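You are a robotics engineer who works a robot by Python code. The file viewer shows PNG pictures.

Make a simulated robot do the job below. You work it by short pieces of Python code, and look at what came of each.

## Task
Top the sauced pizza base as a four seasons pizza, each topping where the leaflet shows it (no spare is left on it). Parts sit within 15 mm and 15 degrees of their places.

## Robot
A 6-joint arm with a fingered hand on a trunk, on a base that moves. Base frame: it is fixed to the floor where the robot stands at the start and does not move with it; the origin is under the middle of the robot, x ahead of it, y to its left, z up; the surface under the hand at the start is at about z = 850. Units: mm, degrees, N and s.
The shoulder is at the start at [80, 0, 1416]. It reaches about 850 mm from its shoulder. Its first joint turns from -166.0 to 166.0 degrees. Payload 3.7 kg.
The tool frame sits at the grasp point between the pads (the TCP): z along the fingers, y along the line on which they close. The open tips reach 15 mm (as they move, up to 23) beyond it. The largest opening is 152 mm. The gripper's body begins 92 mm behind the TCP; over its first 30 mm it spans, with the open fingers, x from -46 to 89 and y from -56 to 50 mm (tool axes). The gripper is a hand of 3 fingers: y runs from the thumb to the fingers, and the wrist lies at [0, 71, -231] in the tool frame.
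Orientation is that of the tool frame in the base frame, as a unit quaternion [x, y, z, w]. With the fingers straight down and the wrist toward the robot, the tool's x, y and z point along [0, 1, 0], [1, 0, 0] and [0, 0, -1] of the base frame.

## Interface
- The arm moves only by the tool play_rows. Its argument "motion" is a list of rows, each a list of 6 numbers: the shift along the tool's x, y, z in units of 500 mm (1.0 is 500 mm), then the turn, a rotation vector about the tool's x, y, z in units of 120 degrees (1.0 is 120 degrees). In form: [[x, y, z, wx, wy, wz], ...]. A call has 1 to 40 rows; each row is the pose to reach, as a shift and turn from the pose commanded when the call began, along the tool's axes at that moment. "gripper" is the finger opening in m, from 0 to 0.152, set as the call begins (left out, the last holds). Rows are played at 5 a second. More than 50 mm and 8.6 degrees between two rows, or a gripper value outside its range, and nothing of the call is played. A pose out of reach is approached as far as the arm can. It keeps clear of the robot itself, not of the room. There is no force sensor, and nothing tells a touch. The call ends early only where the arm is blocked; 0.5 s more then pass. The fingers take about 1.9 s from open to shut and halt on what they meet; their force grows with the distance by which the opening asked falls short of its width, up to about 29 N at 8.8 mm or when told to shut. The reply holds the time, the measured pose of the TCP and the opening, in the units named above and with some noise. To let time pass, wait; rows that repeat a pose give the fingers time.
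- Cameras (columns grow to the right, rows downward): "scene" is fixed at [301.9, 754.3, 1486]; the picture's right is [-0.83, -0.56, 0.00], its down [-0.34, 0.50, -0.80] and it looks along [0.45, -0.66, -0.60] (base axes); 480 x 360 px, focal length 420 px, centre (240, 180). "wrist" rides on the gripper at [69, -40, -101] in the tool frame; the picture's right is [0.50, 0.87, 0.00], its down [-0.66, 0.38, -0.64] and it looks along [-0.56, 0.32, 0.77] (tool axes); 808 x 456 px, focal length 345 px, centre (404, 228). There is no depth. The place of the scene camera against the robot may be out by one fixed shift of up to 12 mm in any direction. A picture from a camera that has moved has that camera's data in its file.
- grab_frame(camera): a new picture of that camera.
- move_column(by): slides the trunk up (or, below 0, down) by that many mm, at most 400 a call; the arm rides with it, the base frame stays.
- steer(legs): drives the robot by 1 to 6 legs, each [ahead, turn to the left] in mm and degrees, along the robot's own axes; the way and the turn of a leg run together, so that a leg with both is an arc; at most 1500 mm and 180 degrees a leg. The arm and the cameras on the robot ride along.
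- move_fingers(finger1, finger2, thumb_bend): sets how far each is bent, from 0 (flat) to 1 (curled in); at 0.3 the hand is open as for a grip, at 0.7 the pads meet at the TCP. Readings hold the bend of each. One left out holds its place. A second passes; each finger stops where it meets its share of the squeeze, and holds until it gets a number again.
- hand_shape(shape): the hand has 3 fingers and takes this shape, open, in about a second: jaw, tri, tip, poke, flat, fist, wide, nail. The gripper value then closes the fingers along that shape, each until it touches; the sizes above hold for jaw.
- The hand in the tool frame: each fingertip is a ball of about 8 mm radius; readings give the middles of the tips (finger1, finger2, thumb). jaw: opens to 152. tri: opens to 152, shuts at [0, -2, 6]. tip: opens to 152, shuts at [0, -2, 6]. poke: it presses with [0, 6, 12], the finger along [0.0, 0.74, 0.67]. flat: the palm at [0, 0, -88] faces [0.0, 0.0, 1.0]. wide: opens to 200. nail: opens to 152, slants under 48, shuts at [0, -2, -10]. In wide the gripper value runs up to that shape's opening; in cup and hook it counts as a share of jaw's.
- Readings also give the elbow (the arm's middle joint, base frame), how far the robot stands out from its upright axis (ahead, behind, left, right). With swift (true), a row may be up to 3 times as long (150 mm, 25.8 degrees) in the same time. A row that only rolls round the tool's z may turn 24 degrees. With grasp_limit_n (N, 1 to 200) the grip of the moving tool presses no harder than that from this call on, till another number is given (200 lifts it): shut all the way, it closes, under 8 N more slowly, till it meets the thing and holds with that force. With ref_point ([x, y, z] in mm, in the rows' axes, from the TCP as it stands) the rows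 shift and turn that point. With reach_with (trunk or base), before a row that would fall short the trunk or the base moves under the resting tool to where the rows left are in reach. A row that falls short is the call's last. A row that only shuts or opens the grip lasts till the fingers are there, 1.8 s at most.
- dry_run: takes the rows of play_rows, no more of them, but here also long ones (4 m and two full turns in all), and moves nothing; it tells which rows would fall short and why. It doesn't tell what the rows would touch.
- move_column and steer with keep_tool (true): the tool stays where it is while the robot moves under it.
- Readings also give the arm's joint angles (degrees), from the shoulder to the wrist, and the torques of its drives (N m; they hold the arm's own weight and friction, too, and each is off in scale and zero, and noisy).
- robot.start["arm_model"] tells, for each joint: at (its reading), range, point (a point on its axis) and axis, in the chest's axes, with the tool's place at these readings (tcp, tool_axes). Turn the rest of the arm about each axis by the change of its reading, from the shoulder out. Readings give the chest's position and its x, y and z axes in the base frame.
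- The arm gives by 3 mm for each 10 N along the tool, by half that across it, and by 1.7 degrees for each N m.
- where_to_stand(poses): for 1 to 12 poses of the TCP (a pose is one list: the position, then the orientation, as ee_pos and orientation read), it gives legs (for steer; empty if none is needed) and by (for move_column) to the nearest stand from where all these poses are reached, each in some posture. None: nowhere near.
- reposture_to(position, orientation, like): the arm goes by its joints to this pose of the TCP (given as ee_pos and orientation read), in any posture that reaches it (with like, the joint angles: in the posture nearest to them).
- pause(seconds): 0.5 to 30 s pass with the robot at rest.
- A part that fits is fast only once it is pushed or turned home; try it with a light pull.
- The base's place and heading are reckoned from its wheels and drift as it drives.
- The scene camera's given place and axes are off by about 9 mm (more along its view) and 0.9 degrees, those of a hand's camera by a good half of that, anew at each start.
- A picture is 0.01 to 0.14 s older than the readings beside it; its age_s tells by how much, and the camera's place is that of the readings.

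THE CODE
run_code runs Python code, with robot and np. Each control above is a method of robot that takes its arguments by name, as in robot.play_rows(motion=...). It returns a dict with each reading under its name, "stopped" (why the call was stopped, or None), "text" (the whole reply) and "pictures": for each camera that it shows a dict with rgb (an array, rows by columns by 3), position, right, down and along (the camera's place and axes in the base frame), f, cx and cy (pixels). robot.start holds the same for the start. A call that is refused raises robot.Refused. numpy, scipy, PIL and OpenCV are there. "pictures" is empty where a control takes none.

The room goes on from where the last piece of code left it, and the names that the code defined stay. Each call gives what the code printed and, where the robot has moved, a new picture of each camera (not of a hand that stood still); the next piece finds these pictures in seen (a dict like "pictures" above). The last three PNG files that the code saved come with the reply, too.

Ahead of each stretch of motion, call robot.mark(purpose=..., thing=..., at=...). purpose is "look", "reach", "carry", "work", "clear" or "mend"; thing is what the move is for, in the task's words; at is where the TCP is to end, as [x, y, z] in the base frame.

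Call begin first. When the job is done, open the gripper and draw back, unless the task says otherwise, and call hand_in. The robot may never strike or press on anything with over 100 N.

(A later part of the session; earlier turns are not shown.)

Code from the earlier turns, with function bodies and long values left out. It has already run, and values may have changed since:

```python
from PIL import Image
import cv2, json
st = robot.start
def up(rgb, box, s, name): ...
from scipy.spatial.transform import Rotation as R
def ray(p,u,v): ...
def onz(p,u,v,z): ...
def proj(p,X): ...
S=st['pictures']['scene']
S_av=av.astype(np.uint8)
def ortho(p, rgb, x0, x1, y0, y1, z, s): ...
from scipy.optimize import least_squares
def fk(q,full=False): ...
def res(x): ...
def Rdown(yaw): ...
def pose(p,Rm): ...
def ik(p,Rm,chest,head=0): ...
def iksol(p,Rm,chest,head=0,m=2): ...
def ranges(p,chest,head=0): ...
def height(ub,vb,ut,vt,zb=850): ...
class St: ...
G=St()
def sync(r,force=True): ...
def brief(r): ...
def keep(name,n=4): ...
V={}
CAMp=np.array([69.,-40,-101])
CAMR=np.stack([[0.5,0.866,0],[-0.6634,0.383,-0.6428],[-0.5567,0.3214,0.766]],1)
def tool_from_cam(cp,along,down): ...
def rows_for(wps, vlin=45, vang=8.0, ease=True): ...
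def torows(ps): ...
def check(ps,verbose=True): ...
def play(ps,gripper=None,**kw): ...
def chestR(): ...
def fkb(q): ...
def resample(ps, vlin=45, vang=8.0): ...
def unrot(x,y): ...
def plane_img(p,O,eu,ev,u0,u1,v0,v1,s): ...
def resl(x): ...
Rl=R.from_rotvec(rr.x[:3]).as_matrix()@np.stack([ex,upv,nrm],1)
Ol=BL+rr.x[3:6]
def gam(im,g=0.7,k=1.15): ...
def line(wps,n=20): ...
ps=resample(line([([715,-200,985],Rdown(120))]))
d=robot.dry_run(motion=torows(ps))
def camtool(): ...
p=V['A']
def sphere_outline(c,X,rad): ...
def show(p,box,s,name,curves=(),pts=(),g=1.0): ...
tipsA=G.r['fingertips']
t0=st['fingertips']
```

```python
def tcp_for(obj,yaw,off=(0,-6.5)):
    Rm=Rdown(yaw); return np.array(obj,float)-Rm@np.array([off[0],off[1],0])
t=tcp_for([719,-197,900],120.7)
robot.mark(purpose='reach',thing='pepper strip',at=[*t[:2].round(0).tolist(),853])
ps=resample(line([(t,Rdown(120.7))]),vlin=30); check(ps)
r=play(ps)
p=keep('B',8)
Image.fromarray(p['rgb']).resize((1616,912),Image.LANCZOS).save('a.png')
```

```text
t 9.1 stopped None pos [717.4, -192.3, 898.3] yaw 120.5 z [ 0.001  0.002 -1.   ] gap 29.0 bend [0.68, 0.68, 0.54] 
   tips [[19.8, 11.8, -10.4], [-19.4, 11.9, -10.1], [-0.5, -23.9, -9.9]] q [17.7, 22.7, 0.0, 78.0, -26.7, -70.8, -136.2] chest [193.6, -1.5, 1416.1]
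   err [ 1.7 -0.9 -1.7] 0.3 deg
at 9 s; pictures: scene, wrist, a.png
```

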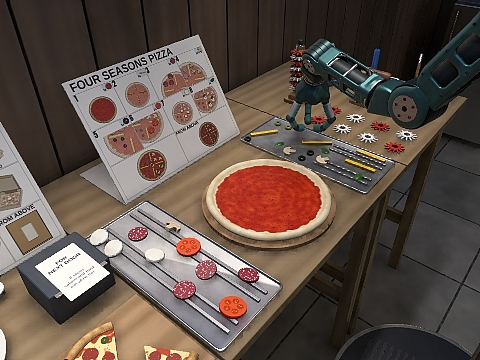

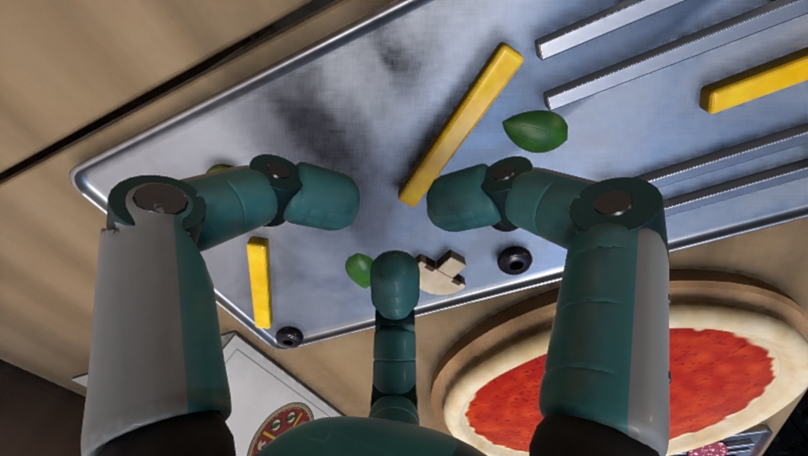

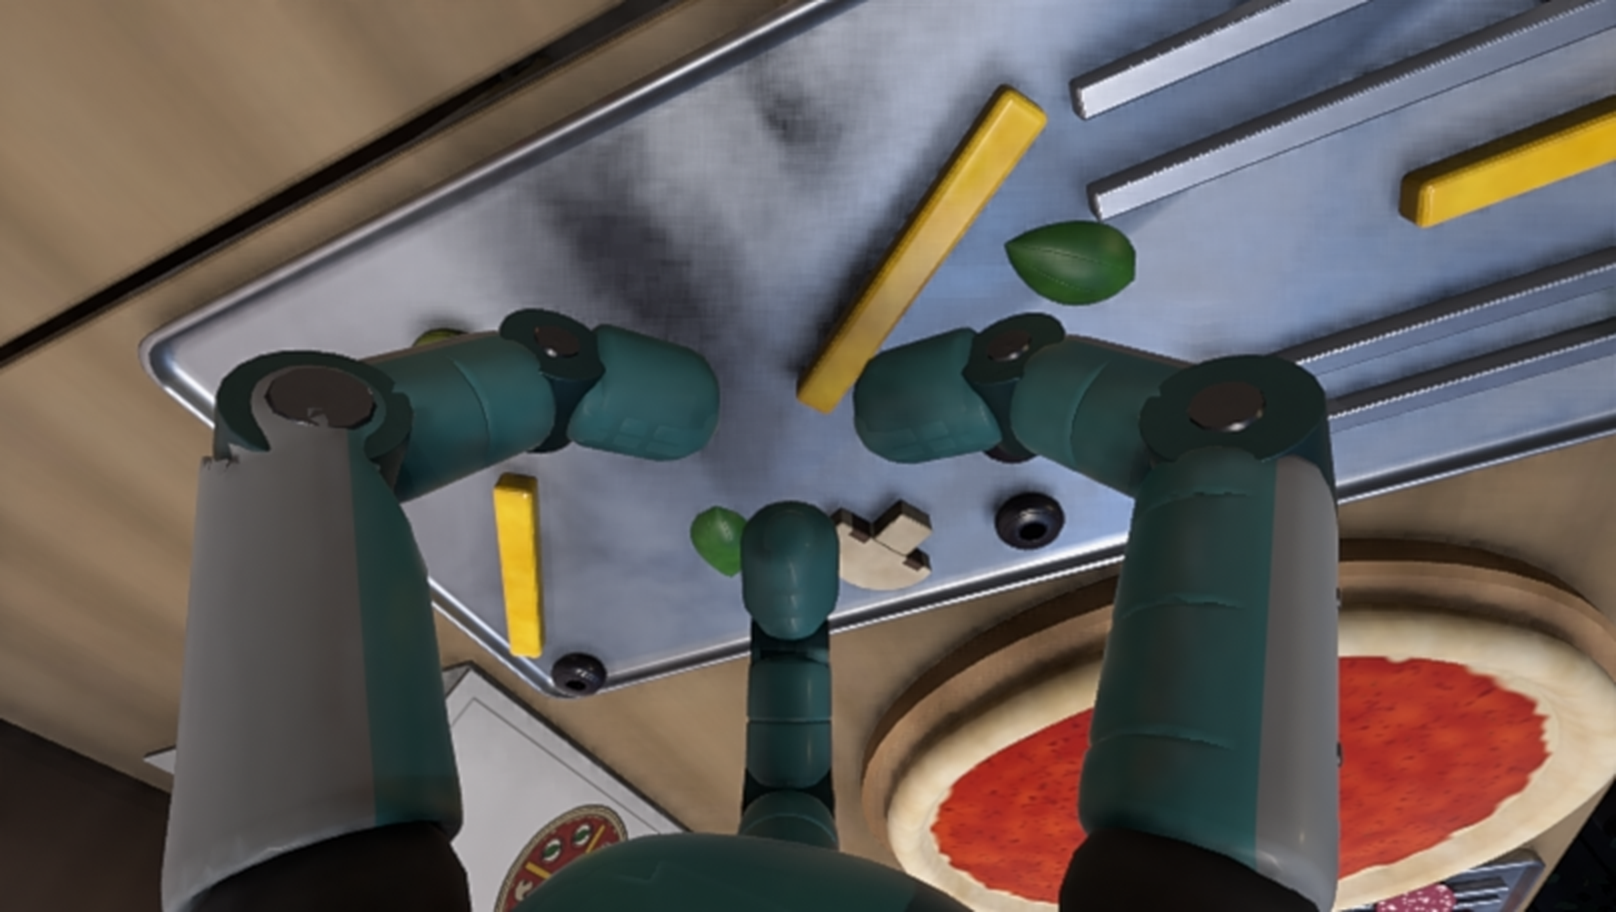

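```python
fs=[robot.grab_frame(camera='wrist')['pictures']['wrist'] for i in range(10)]
print(np.array([f['position'] for f in fs]).round(1), np.array([f['along'] for f in fs]).std(0))
print(V['B']['position'], G.p+G.R@CAMp)
def blobs(p,kind,amin=15):
    hsv=cv2.cvtColor(p['rgb'],cv2.COLOR_RGB2HSV).astype(int); h,s,v=hsv[...,0],hsv[...,1],hsv[...,2]
    m={'yellow':(h>=17)&(h<=28)&(s>170)&(v>60),'green':(h>40)&(h<72)&(s>90)&(v>30),'olg':(h>27)&(h<42)&(s>110)&(v>40),
       'red':((h<6)|(h>174))&(s>140)&(v>60)}[kind]
    m=cv2.morphologyEx(m.astype(np.uint8),cv2.MORPH_OPEN,np.ones((2,2),np.uint8),anchor=(0,0)) if False else m.astype(np.uint8)
    cs,_=cv2.findContours(m,cv2.RETR_EXTERNAL,cv2.CHAIN_APPROX_NONE); out=[]
    for c in cs:
        hull=cv2.convexHull(c); M=cv2.moments(hull)
        if M['m00']>=amin: out.append((np.array([M['m10']/M['m00']+.5,M['m01']/M['m00']+.5]),M['m00'],c[:,0,:]+.5))
    return out
SC=dict(S); SC['rgb']=S_av; V['scene']=SC
for n in ('start','drive','A','B','scene'):
    for k in ('yellow','green','olg','red'):
        print(n,k,[(b[0].round(1).tolist(),int(b[1])) for b in blobs(V[n],k,8 if n=='scene' else 60)][:14])
show(V['A'],(170,230,470,456),5,'a.png',g=0.7)
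show(V['B'],(170,230,470,456),5,'b.png',g=0.7)
show(V['start'],(400,0,808,230),4,'c.png',g=0.8)
```

```text
[[ 676.6 -261.9  998.1]
 [ 676.6 -261.9  998.1]
 [ 676.6 -261.9  998.1]
 [ 676.6 -261.9  998.1]
 [ 676.6 -261.9  998.1]
 [ 676.6 -261.9  998.1]
 [ 676.6 -261.9  998.1]
 [ 676.6 -261.9  998.1]
 [ 676.6 -261.9  998.1]
 [ 676.6 -261.9  998.1]] [0.00000000e+00 0.00000000e+00 1.11022302e-16]
[ 676.6 -261.9  998.1] [ 676.77338101 -261.03251243 1001.        ]
start yellow [([760.8, 116.8], 993), ([674.0, 86.5], 303)]
start green [([747.3, 55.6], 569), ([611.9, 17.2], 683)]
start olg [([691.7, 169.1], 90)]
start red [([501.4, 240.5], 1079), ([556.9, 195.2], 1517), ([394.3, 172.8], 1755), ([372.9, 53.9], 3607)]
drive yellow [([584.0, 5.3], 310)]
drive green []
drive olg [([551.7, 71.4], 380), ([521.7, 42.8], 434)]
drive red [([483.8, 345.8], 1832), ([470.4, 302.3], 230), ([461.1, 275.7], 309), ([461.7, 248.9], 146), ([359.3, 171.3], 1795), ([406.4, 107.1], 2708), ([203.2, 72.9], 2829)]
A yellow [([298.9, 237.7], 274), ([401.2, 99.5], 1677), ([689.5, 30.8], 2742)]
A green [([376.1, 201.8], 428), ([717.9, 95.1], 1085), ([500.7, 86.6], 954)]
A olg [([239.7, 146.9], 492), ([282.2, 127.4], 556)]
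A red [([684.6, 400.6], 520), ([307.3, 377.8], 99), ([296.3, 364.5], 422), ([319.2, 351.3], 457), ([313.4, 336.3], 102), ([682.2, 297.0], 1965), ([515.2, 321.8], 8586)]
B yellow [([260.3, 281.0], 1466), ([756.8, 85.0], 2377), ([462.9, 121.6], 4088)]
B green [([360.8, 269.6], 634), ([537.1, 131.0], 1911)]
B olg []
B red [([282.8, 421.9], 462), ([512.2, 406.4], 4950), ([713.1, 377.4], 8255)]
scene yellow [([350.4, 162.2], 19), ([305.9, 140.0], 18)]
scene green [([358.3, 176.8], 29), ([325.2, 151.0], 20), ([280.2, 143.8], 14)]
scene olg [([103.9, 340.6], 24)]
scene red [([108.8, 356.8], 49), ([164.3, 355.4], 223), ([90.5, 354.6], 120), ([232.3, 309.3], 371), ([184.6, 289.0], 212), ([248.2, 274.4], 189), ([187.7, 250.1], 193), ([137.4, 233.3], 136), ([268.8, 199.3], 5371), ([148.3, 172.4], 84), ([158.8, 168.3], 36), ([145.4, 161.4], 69), ([156.5, 156.7], 34), ([394.4, 147.2], 91)]
at 9 s; pictures: a.png, b.png, c.png
```

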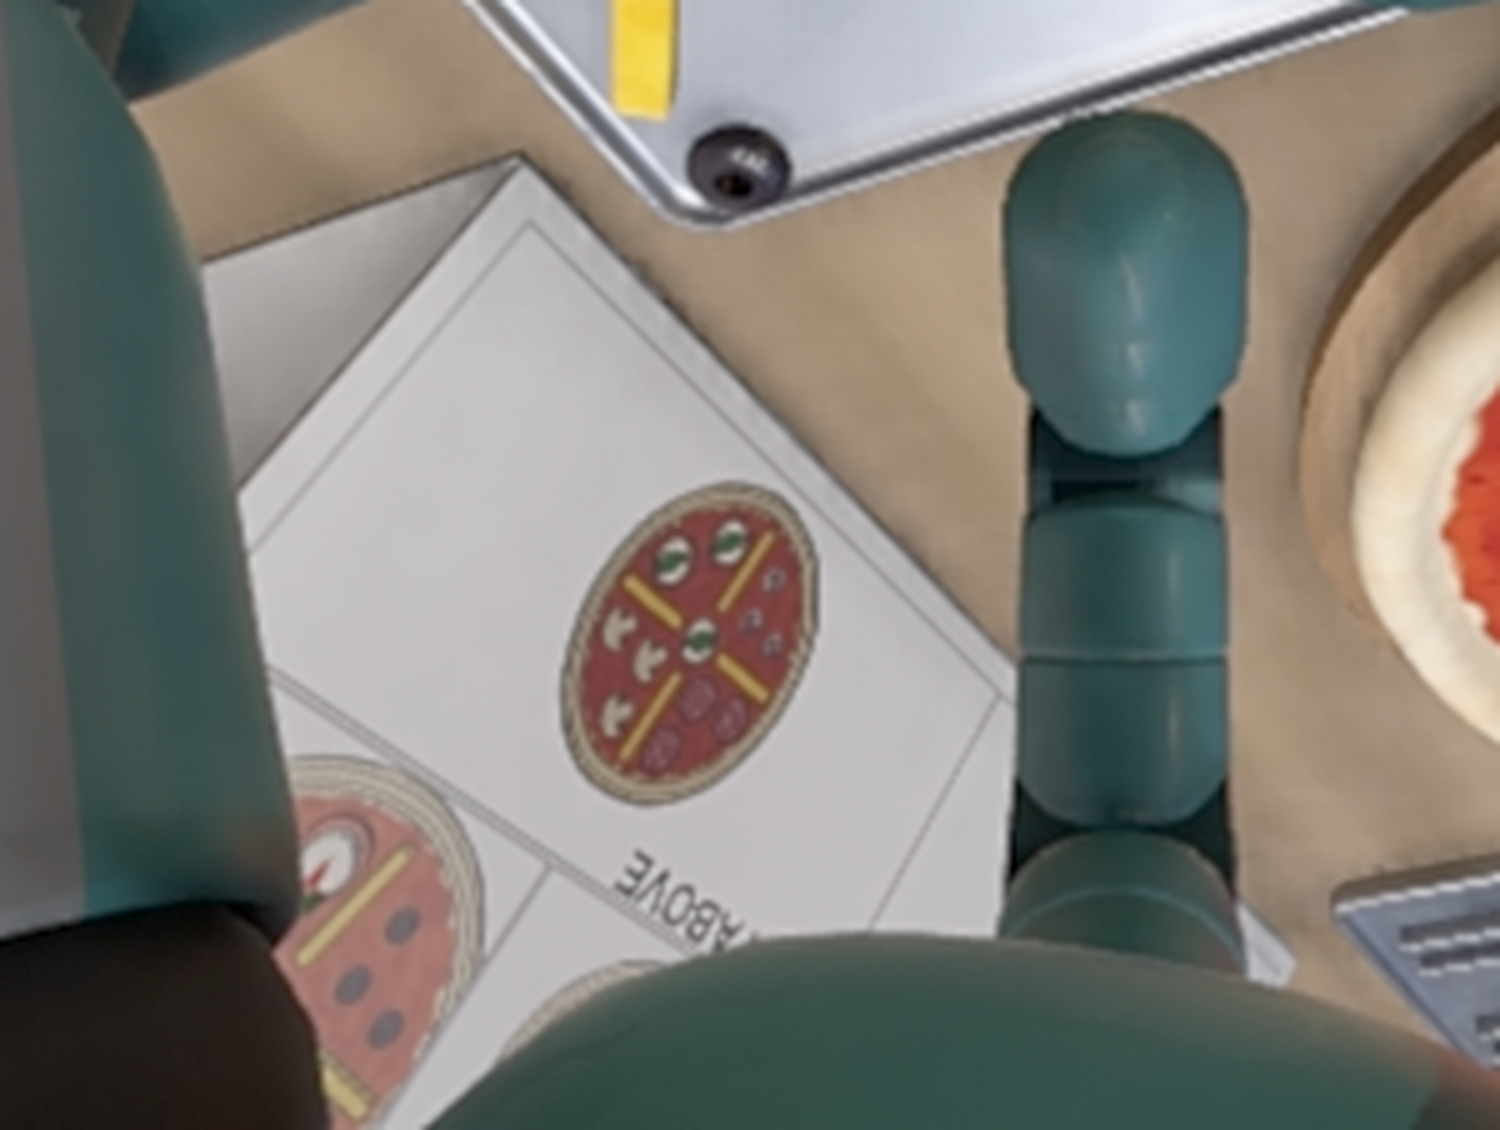

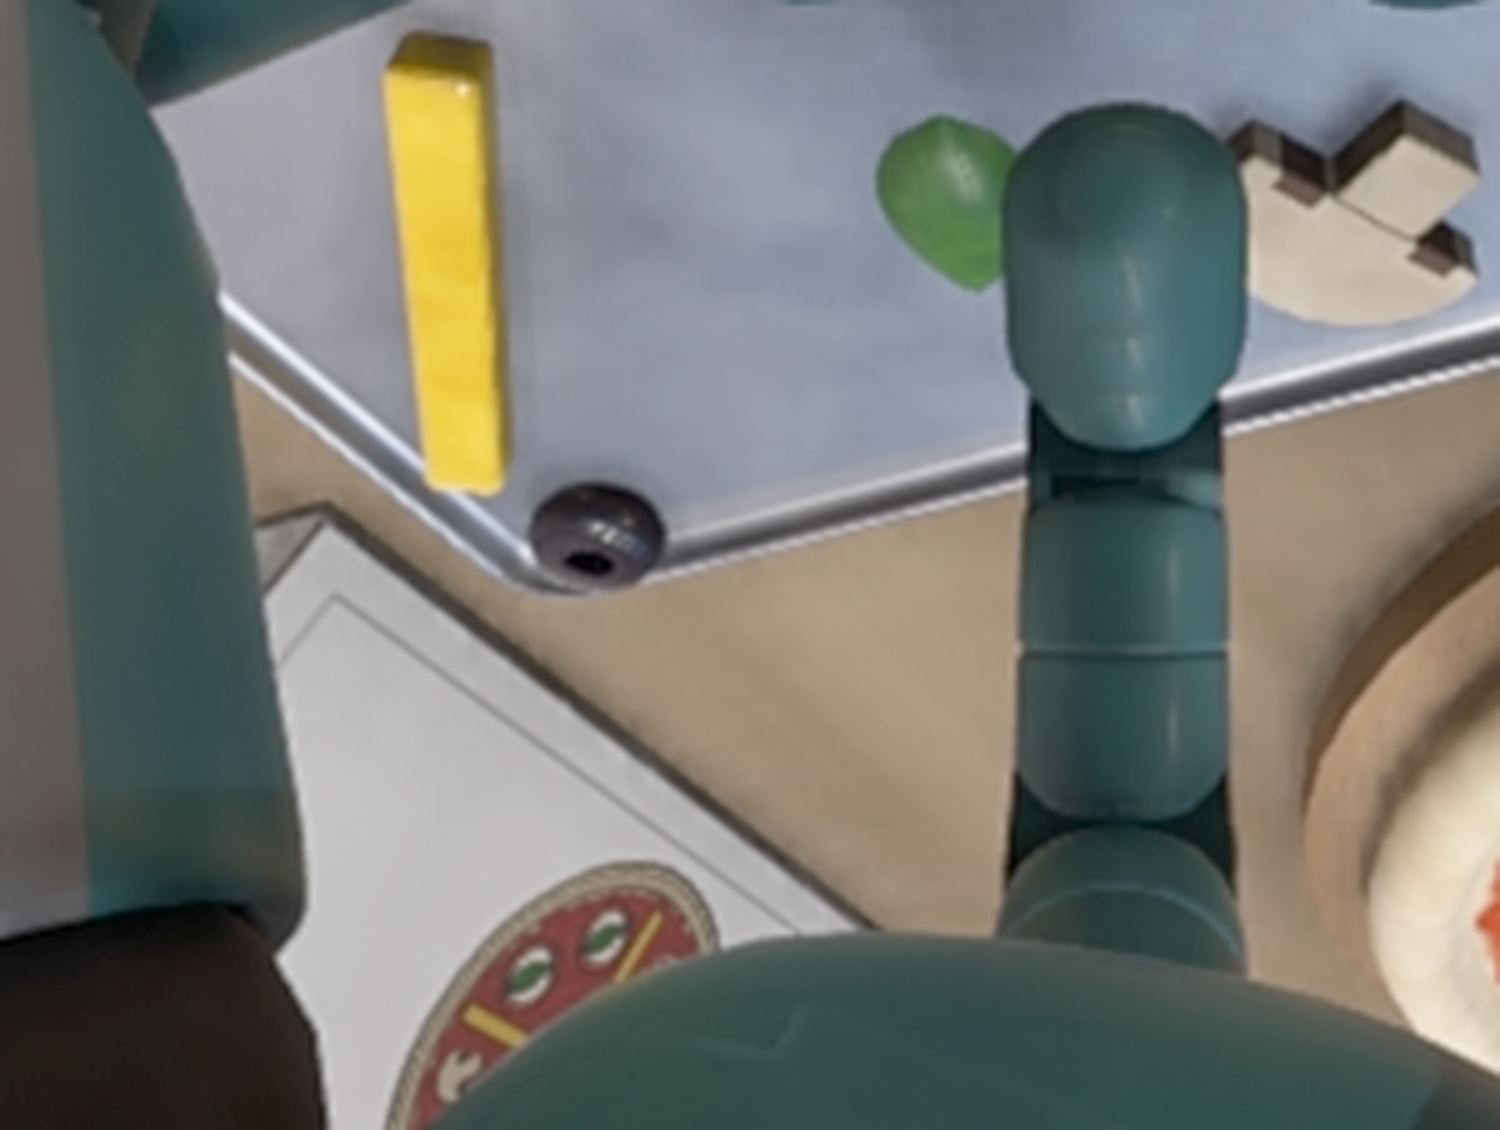

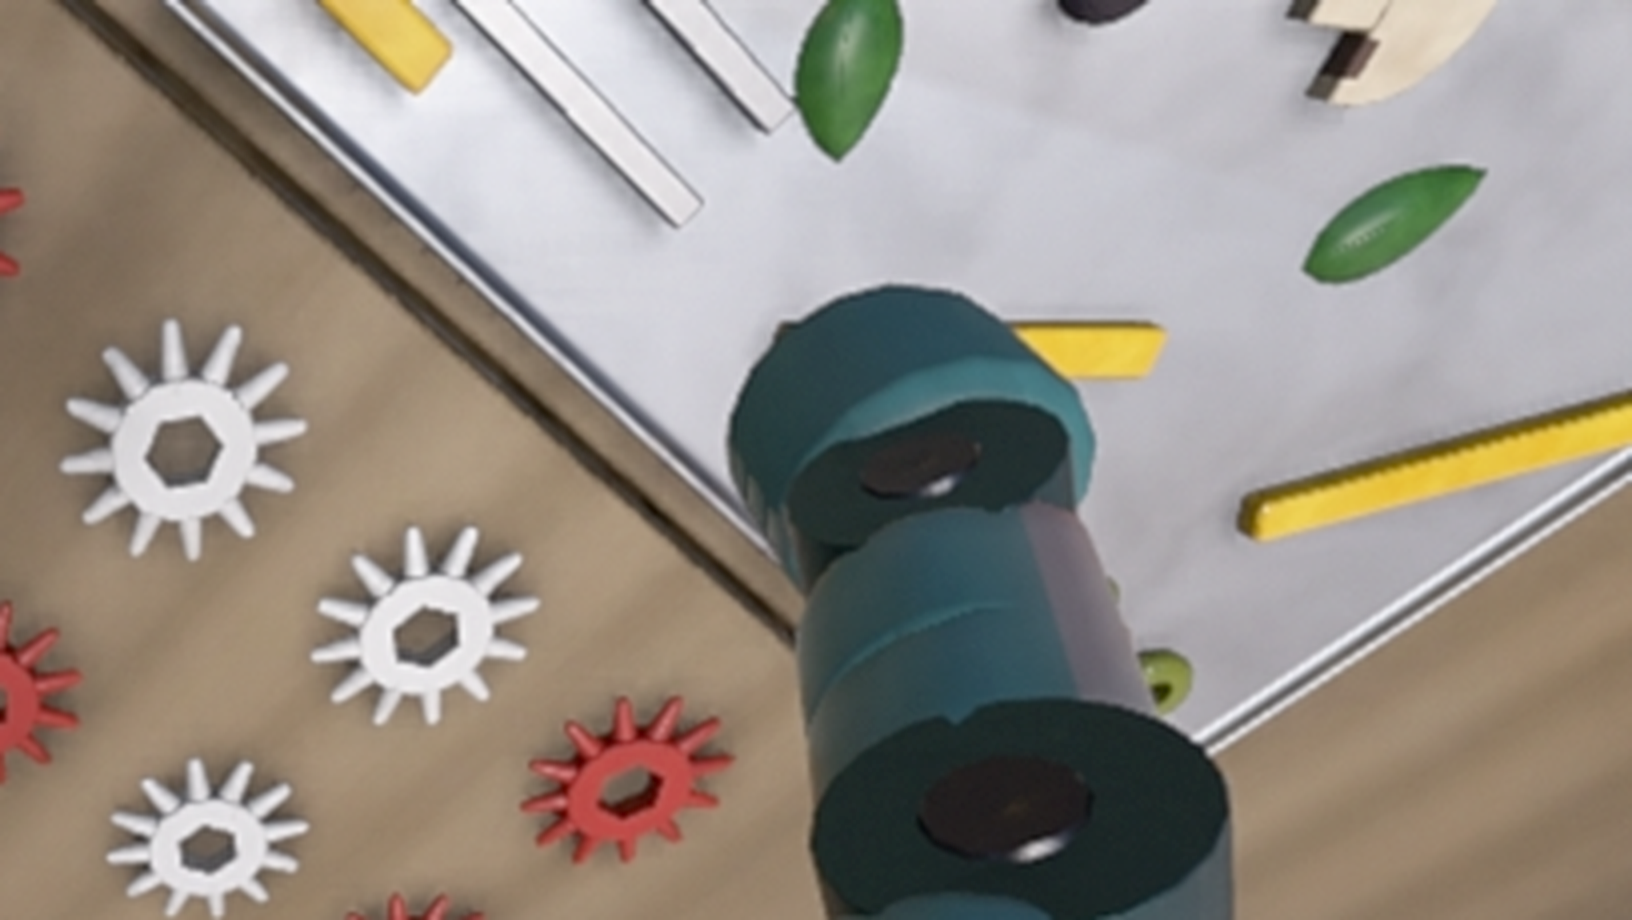

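```python
def cA(x,y): return (170+x/5,230+y/5)
def cS(x,y): return (400+x/4,y/4)
def cR_(x,y): return (210+x/7,105+y/7)
def h2(x,y): return (x/2,y/2)
def s3(x,y): return (x/3,y/3)
def lf(x,y): return tuple(proj(V['leaf1'],Ol+Rl[:,0]*(265+x/11)+Rl[:,1]*(97-y/11)))
OBS={
'pBR':{'leaf1':unrot(1192,856),'A':cA(528,222),'B':cA(335,596)},
'sBR':{'leaf1':unrot(1215,878),'A':cA(521,165),'B':cA(327,516),'scene':s3(720,402)},
'pBL':{'leaf1':unrot(655,808),'A':cA(997,694)},
'sBL':{'leaf1':unrot(79,778),'A':cA(1295,968),'scene':s3(376,612)},
'd78':{'leaf1':unrot(938,593),'A':cA(551,866)},
'lt1':{'leaf1':lf(713,671),'A':cA(673,561),'B':cA(528,975)},
'lt2':{'leaf1':lf(595,790),'A':cA(729,541),'B':cA(603,937)},
'lc':{'leaf1':lf(498,576),'A':cA(699,639),'scene':(55+924/6,25+657/6)},
'o1':{'A':cA(738,166),'B':cA(598,536),'scene':cR_(263,238)},
'g1':{'drive':(521.7,42.8),'A':(282.2,127.4),'scene':cR_(548,156)},
'g2':{'drive':(551.7,71.4),'A':(239.7,147),'start':cS(1165,680),'scene':cR_(475,128)},
'b1t':{'start':cS(1487,171),'A':h2(757,436),'B':cA(978,291)},
'b1':{'start':(747.3,55.6),'A':(376.1,201.8),'scene':cR_(485,274)},
'b2t':{'start':cS(838,161),'A':h2(953,161),'B':h2(1004,244)},
'b2':{'A':(500.7,86.6),'B':(537.1,131.0),'scene':cR_(808,321)},
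'b3':{'A':(717.9,95.1),'scene':cR_(1037,502)},
'r1':{'start':cS(691,214),'A':h2(998,56),'B':h2(1083,103)},
'r2':{'start':cS(781,121),'A':h2(1014,129),'B':h2(1099,206)},
'ge1':{'start':(556.9,195.2),'drive':(406.4,107.1),'scene':s3(956,360)},
'ge2':{'start':(501.4,240.5),'drive':(359.3,171.3),'scene':s3(997,331)},
'ge3':{'start':(372.9,53.9),'scene':s3(1183,441)},
'o3':{'A':h2(967,303),'scene':cR_(703,335)},
'o2':{'B':h2(1029,520),'scene':cR_(643,372)},
'p2a':{'A':h2(743,310),'B':h2(814,405),'start':cS(1157,353)},
'p2b':{'A':h2(864,99),'B':h2(1029,103)},
'p1a':{'start':cS(1258,521),'B':cA(436,78)},
'p1b':{'A':cA(643,117),'B':cA(464,490)},
'p3b':{'A':h2(1235,124),'B':h2(1423,205)},
}
SIG={}
def camR(p): 
    M=np.stack([p['right'],p['down'],p['along']],1); U,_,Vt=np.linalg.svd(M); return U@Vt
def toolpose(p):
    Rm=camR(p)@CAMR_.T; t=p['position']-Rm@CAMp
    if 'tcp' in p and p['name'] not in('drive',):
        t=(t+p['tcp'])/2; Rm=R.from_matrix([Rm,p['Rm']]).mean().as_matrix()
    return t,Rm
U,_,Vt=np.linalg.svd(CAMR); CAMR_=U@Vt; CAMp=np.array([69.3,-40,-101])
MOUNT=np.zeros(6); SCN=np.zeros(6); VD={}
def mk(pos,M,p): 
    d=dict(p); d.update(position=pos,right=M[:,0],down=M[:,1],along=M[:,2]); return d
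def camtool(m=None):
    m=MOUNT if m is None else m
    return mk(CAMp+CAMR_@m[:3],CAMR_@R.from_rotvec(np.radians(m[3:])).as_matrix(),dict(f=345.2,cx=404.,cy=228.))
def cam(name,m=None,dv=None,sc=None):
    p=V[name]
    if name.startswith('scene'):
        sc=SCN if sc is None else sc
        return mk(p['position']+sc[:3],camR(p)@R.from_rotvec(np.radians(sc[3:])).as_matrix(),p)
    m=MOUNT if m is None else m
    dv=VD.get(name,np.zeros(6)) if dv is None else dv
    if 'tp' not in p: p['tp']=toolpose(p)
    t,Rm=p['tp']; t=t+dv[:3]; Rm=R.from_rotvec(np.radians(dv[3:])).as_matrix()@Rm
    return mk(t+Rm@(CAMp+CAMR_@m[:3]),Rm@CAMR_@R.from_rotvec(np.radians(m[3:])).as_matrix(),p)
def tri(obs):
    A=np.zeros((3,3)); b=np.zeros(3)
    for n,uv in obs.items():
        c=cam(n); d=ray(c,*uv); M=np.eye(3)-np.outer(d,d); A+=M; b+=M@c['position']
    return np.linalg.solve(A,b)
nS=np.array([0.5,np.sqrt(3)/2,0]); Mir=np.eye(3)-2*np.outer(nS,nS)
SYM=[((122.8,197.2),(651.2,201.2),(11,-75,-42),8),((149.6,112.8),(630,115.2),(9,-84,-12),5)]
CL=[((396,311.2),190),((394.8,380),150),((395.4,280),132),((393.6,410),110)]
def BA():
    global MOUNT,SCN,PTS
    names=list(OBS); views=sorted({n for o in OBS.values() for n in o if not n.startswith('scene')})
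    x0=np.concatenate([MOUNT,SCN,*[VD.get(n,np.zeros(6)) for n in views],*[s[2] for s in SYM],*[tri(OBS[k]) for k in names]])
    nv=len(views); o=12+6*nv+3*len(SYM)
    def f(x,det=False):
        cs={n:cam(n,x[:6],x[12+6*i:18+6*i]) for i,n in enumerate(views)}; cs['scene']=cam('scene',sc=x[6:12])
        r=[x[:3]/3.5,x[3:6]/0.4,x[6:9]/9,x[9:12]/0.7]
        for i,n in enumerate(views): r.append(x[12+6*i:18+6*i]/SIG.get(n,np.array([.6,.6,.6,.12,.12,.12])))
        ct=camtool(x[:6])
        for i,(a,b,X0,s) in enumerate(SYM):
            X=x[12+6*nv+3*i:15+6*nv+3*i]; r+= [(proj(ct,X)-a)/1.5,(proj(ct,Mir@X)-b)/1.5,(X-X0)/s]
        for uv,dep in CL:
            d=ray(ct,*uv); r.append([(ct['position']+d*dep/(d@ct['along']))@nS/0.4])
        D={}
        for j,k in enumerate(names):
            for n,uv in OBS[k].items():
                e=proj(cs[n],x[o+3*j:o+3*j+3])-uv; D[k,n]=e; r.append(e/0.6)
        return D if det else np.concatenate(r)
    s=least_squares(f,x0,loss='soft_l1',f_scale=2.0,x_scale='jac')
    MOUNT=s.x[:6].copy(); SCN=s.x[6:12].copy()
    for i,n in enumerate(views): VD[n]=s.x[12+6*i:18+6*i].copy()
    PTS={k:s.x[o+3*j:o+3*j+3] for j,k in enumerate(names)}
    cov=np.linalg.inv(s.jac.T@s.jac); sd=np.sqrt(np.diag(cov))
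    print('mount',MOUNT.round(2),sd[:6].round(2),'\nscene',SCN.round(2),sd[6:12].round(2))
    for n in views: print(n,VD[n].round(2))
    D=f(s.x,True); print('rms',np.sqrt(np.mean(np.square(list(D.values())))).round(2),[(k,v.round(1).tolist()) for k,v in D.items() if np.abs(v).max()>1.3])
    for j,k in enumerate(names): print(k,PTS[k].round(1),sd[o+3*j:o+3*j+3].round(1))
SIG['start']=np.array([3,3,.8,.15,.15,.3]); SIG['drive']=np.array([1.5,1,1,.2,.2,.15])
BA()
```

```text
mount [ 4.32  0.28 -7.46  0.41 -0.26 -0.23] [0.52 1.79 1.83 0.28 0.19 0.12] 
scene [2.48 6.14 2.54 0.03 0.06 0.69] [6.48 6.   6.21 0.33 0.31 0.28]
A [ 0.01 -1.   -1.97  0.58 -0.13 -0.11]
B [ 0.28  1.14  4.79 -3.43  0.03  0.26]
drive [-0.63 -1.02 -0.15 -0.13  0.04 -0.  ]
leaf1 [-0.36  0.3  -0.46  0.12  0.05 -0.06]
start [-0.94 -0.4   0.08 -0.01  0.   -0.69]
rms 4.08 [(('lt1', 'leaf1'), [0.4, -1.6]), (('lt1', 'B'), [-2.0, 3.0]), (('lt2', 'leaf1'), [0.4, -1.4]), (('lt2', 'B'), [-1.8, 3.5]), (('g2', 'A'), [0.0, 1.5]), (('g2', 'start'), [-2.4, 0.1]), (('p2a', 'A'), [1.7, -1.1]), (('p2a', 'B'), [-48.1, 10.5]), (('p2a', 'start'), [-1.5, -0.9]), (('p2b', 'A'), [-0.0, -1.9]), (('p1a', 'start'), [5.0, 1.7])]
pBR [ 904.9 -116.3  858.9] [1.2 1.  2.6]
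sBR [ 901.3 -125.3  851.8] [1.2 1.  2.6]
pBL [927.   83.3 859.1] [1.7 1.1 2.7]
sBL [944.2 290.6 856.3] [2.3 2.4 2.9]
d78 [959.5 -21.5 934.7] [1.4 1.  2.5]
lt1 [928.7 -37.3 882.1] [1.3 1.  2.6]
lt2 [924.9 -26.2 872.5] [1.4 1.  2.6]
lc [935.  -18.6 891. ] [1.4 1.  2.5]
o1 [ 861.3 -106.6  856.1] [1.5 1.3 2.8]
g1 [ 794.9 -226.8  855.6] [1.3 0.9 3.4]
g2 [ 832.4 -230.5  856.8] [1.5 1.  3.3]
b1t [ 781.6 -123.   853.8] [1.2 1.3 3. ]
b1 [ 774.  -138.1  853.3] [1.1 1.1 2.9]
b2t [ 664.2 -187.2  852.6] [0.7 1.  2.9]
b2 [ 651.4 -175.2  852.7] [0.8 1.3 3.2]
b3 [ 530.3 -101.6  858.2] [1.6 1.9 3.1]
r1 [ 641.4 -209.9  859.6] [0.8 1.  2.9]
r2 [ 644.1 -188.7  860. ] [0.7 1.  2.9]
ge1 [ 739.7 -322.4  852.7] [1.2 1.3 3.5]
ge2 [ 731.3 -407.9  850.9] [1.4 2.1 3.9]
ge3 [ 496.7 -293.2  854.8] [1.6 1.7 4.6]
o3 [ 678.6 -138.6  856. ] [0.8 1.5 3.1]
o2 [ 686.9 -103.8  855.4] [0.8 1.8 2.9]
p2a [ 748.2 -180.1  862. ] [1.8 1.2 3.7]
p2b [ 671.8 -256.5 1013.4] [0.8 1.2 4. ]
p1a [ 808.9 -191.   865.8] [4. 2. 5.]
p1b [ 858.7 -133.1  866.8] [3.  2.1 3.6]
p3b [ 585.4 -157.2  861.3] [1.6 2.  3.9]
at 9 s; pictures: none, as the robot has not moved
```

```python
P2={k:OBS.pop(k) for k in ('p2a','p2b','p1a')}
VD.clear(); MOUNT[:]=0
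BA()
for k,o in P2.items():
    for n,uv in o.items(): print(k,n,onz(cam(n),*uv,860).round(1))
ims=[ortho(cam(n),V[n]['rgb'],560,900,-280,-60,856,2.5) for n in ('A','B','scene')]
Image.fromarray(np.hstack(ims)).save('a.png')
now=robot.grab_frame(camera='scene')['pictures']['scene']
up(now['rgb'],(210,105,410,205),7,'b.png')
```

```text
mount [ 3.87  0.62 -8.21  0.25 -0.08 -0.23] [0.47 1.72 1.56 0.16 0.18 0.11] 
scene [-0.44  5.68  3.25  0.07 -0.1   0.6 ] [6.25 5.54 6.08 0.32 0.31 0.27]
A [ 0.81  0.16 -0.2   0.01 -0.1   0.  ]
B [-0.25 -0.05  0.44 -0.02  0.    0.05]
drive [-0.29 -0.44  0.14 -0.05  0.01  0.  ]
leaf1 [-0.34  0.04 -0.33  0.07  0.04 -0.03]
start [-1.25 -0.39  0.06  0.02  0.03 -0.59]
rms 0.3 [(('g2', 'start'), [-2.0, 0.5])]
pBR [ 904.6 -115.4  860.8] [1.  0.8 2.4]
sBR [ 901.1 -124.3  853.4] [1.  0.8 2.5]
pBL [926.2  83.3 860.9] [1.5 1.  2.5]
sBL [943.8 291.4 856.8] [2.1 2.2 2.7]
d78 [958.2 -20.8 936.8] [1.3 0.9 2.3]
lt1 [927.9 -36.7 885.8] [1.1 0.9 2.4]
lt2 [923.9 -25.7 876.3] [1.1 0.9 2.4]
lc [934.2 -18.  893. ] [1.2 0.9 2.4]
o1 [ 861.4 -105.1  857.9] [1.4 1.2 2.6]
g1 [ 795.8 -226.   857.9] [1.2 0.7 3.2]
g2 [ 833.7 -229.6  858.3] [1.4 0.8 3.1]
b1t [ 781.3 -122.2  855.6] [1.1 1.2 2.7]
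b1 [ 774.6 -137.2  854.5] [1.  1.  2.8]
b2t [ 664.2 -186.8  853.7] [0.7 0.9 2.7]
b2 [ 651.5 -174.8  853.8] [0.7 1.1 2.9]
b3 [ 530.1 -101.3  859.8] [1.5 1.7 2.9]
r1 [ 641.8 -209.7  860. ] [0.7 0.8 2.7]
r2 [ 644.3 -188.5  860.4] [0.7 0.9 2.6]
ge1 [ 741.1 -322.1  853.4] [1.2 1.1 3.3]
ge2 [ 732.8 -407.7  851.7] [1.3 1.9 3.7]
ge3 [ 497.1 -293.4  856. ] [1.4 1.6 4.3]
o3 [ 679.  -137.9  857.6] [0.8 1.3 3. ]
o2 [ 686.5 -102.   857.7] [0.8 1.7 2.7]
p1b [ 865.  -127.6  862.1] [2.4 1.8 3.1]
p3b [ 584.2 -154.8  859.1] [1.4 1.6 3.2]
p2a A [ 752.  -177.5  860. ]
p2a B [ 721.7 -172.6  860. ]
p2a start [ 753.  -178.9  860. ]
p2b A [ 681.  -218.9  860. ]
p2b B [ 650.9 -214.8  860. ]
p1a start [ 811.  -190.8  860. ]
p1a B [ 811.8 -188.1  860. ]
at 9 s; pictures: a.png, b.png
```

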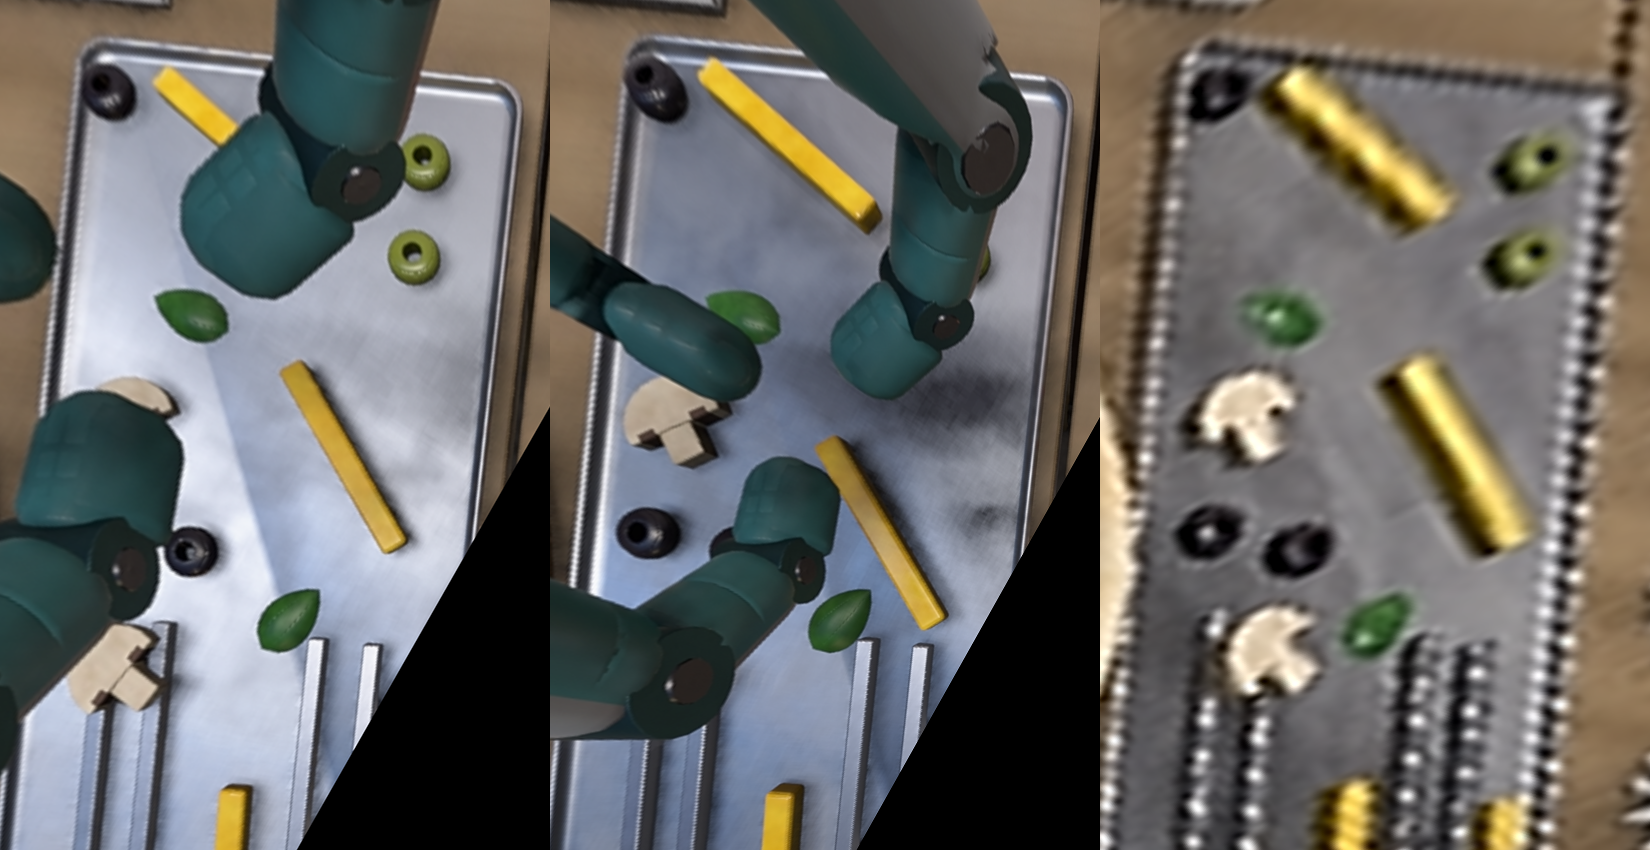

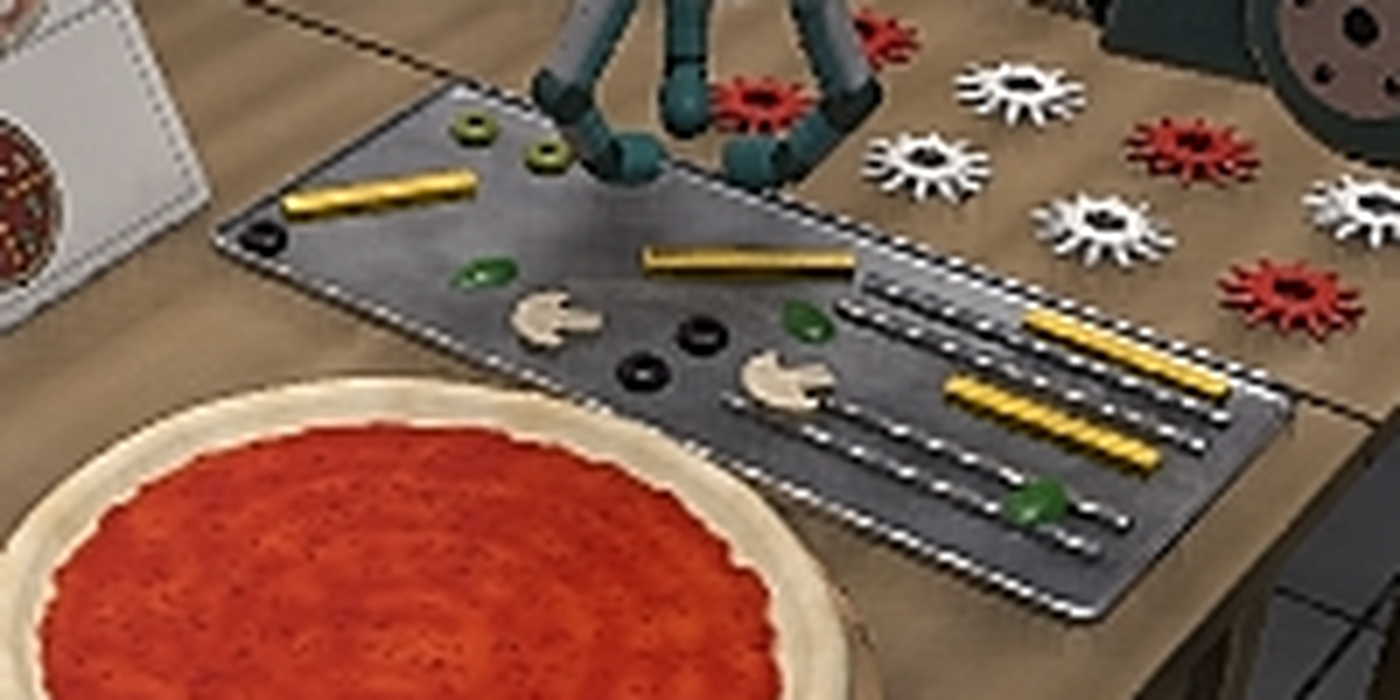

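```python
ct=camtool(); print(ct['position'])
def on_plane(c,uv,n,d0):
    d=ray(c,*uv); t=(d0-c['position']@n)/(d@n); return c['position']+t*d
for nm,uv in (('small',(555/2,341/2)),('big',(322/2,394/2))):
    for off in (8,10,12): print('thumb',nm,off,on_plane(ct,uv,np.array([1.,0,0]),off).round(1))
n1=np.array([0.5,-0.866,0]); r1=np.array([0.866,0.5,0])
for nm,uv in (('small',(1009/2,343/2)),('big',(1226/2,405/2))):
    for off in (8,10,12): X=on_plane(ct,uv,n1,off); print('f1',nm,off,round(X@r1,1),round(X[2],1))
tips=G.r['fingertips']
show(V['B'],(230,130,560,340),5,'a.png',[sphere_outline(ct,t,8) for t in tips],[proj(ct,t) for t in tips],0.7)
show(V['drive'],(80,40,720,380),2.5,'b.png',[sphere_outline(ct,t,8) for t in t0],[proj(ct,t) for t in t0],0.7)
sc=cam('scene'); sc['rgb']=now['rgb']
tb=[G.mp+G.mR@np.array(t) for t in tips]
show(sc,(275,85,350,145),16,'c.png',[sphere_outline(sc,t,8) for t in tb],[proj(sc,t) for t in tb],0.7)
```

```text
[  75.39042991  -39.04735994 -107.6868781 ]
thumb small 8 [  8.  -45.8 -13.9]
thumb small 10 [ 10.  -45.6 -16.6]
thumb small 12 [ 12.  -45.4 -19.4]
thumb big 8 [  8.  -64.9 -42.2]
thumb big 10 [ 10.  -64.1 -44.2]
thumb big 12 [ 12.  -63.3 -46.1]
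f1 small 8 45.1 -13.4
f1 small 10 45.1 -16.3
f1 small 12 45.2 -19.3
f1 big 8 64.1 -43.2
f1 big 10 63.5 -45.2
f1 big 12 62.9 -47.2
at 9 s; pictures: a.png, b.png, c.png
```

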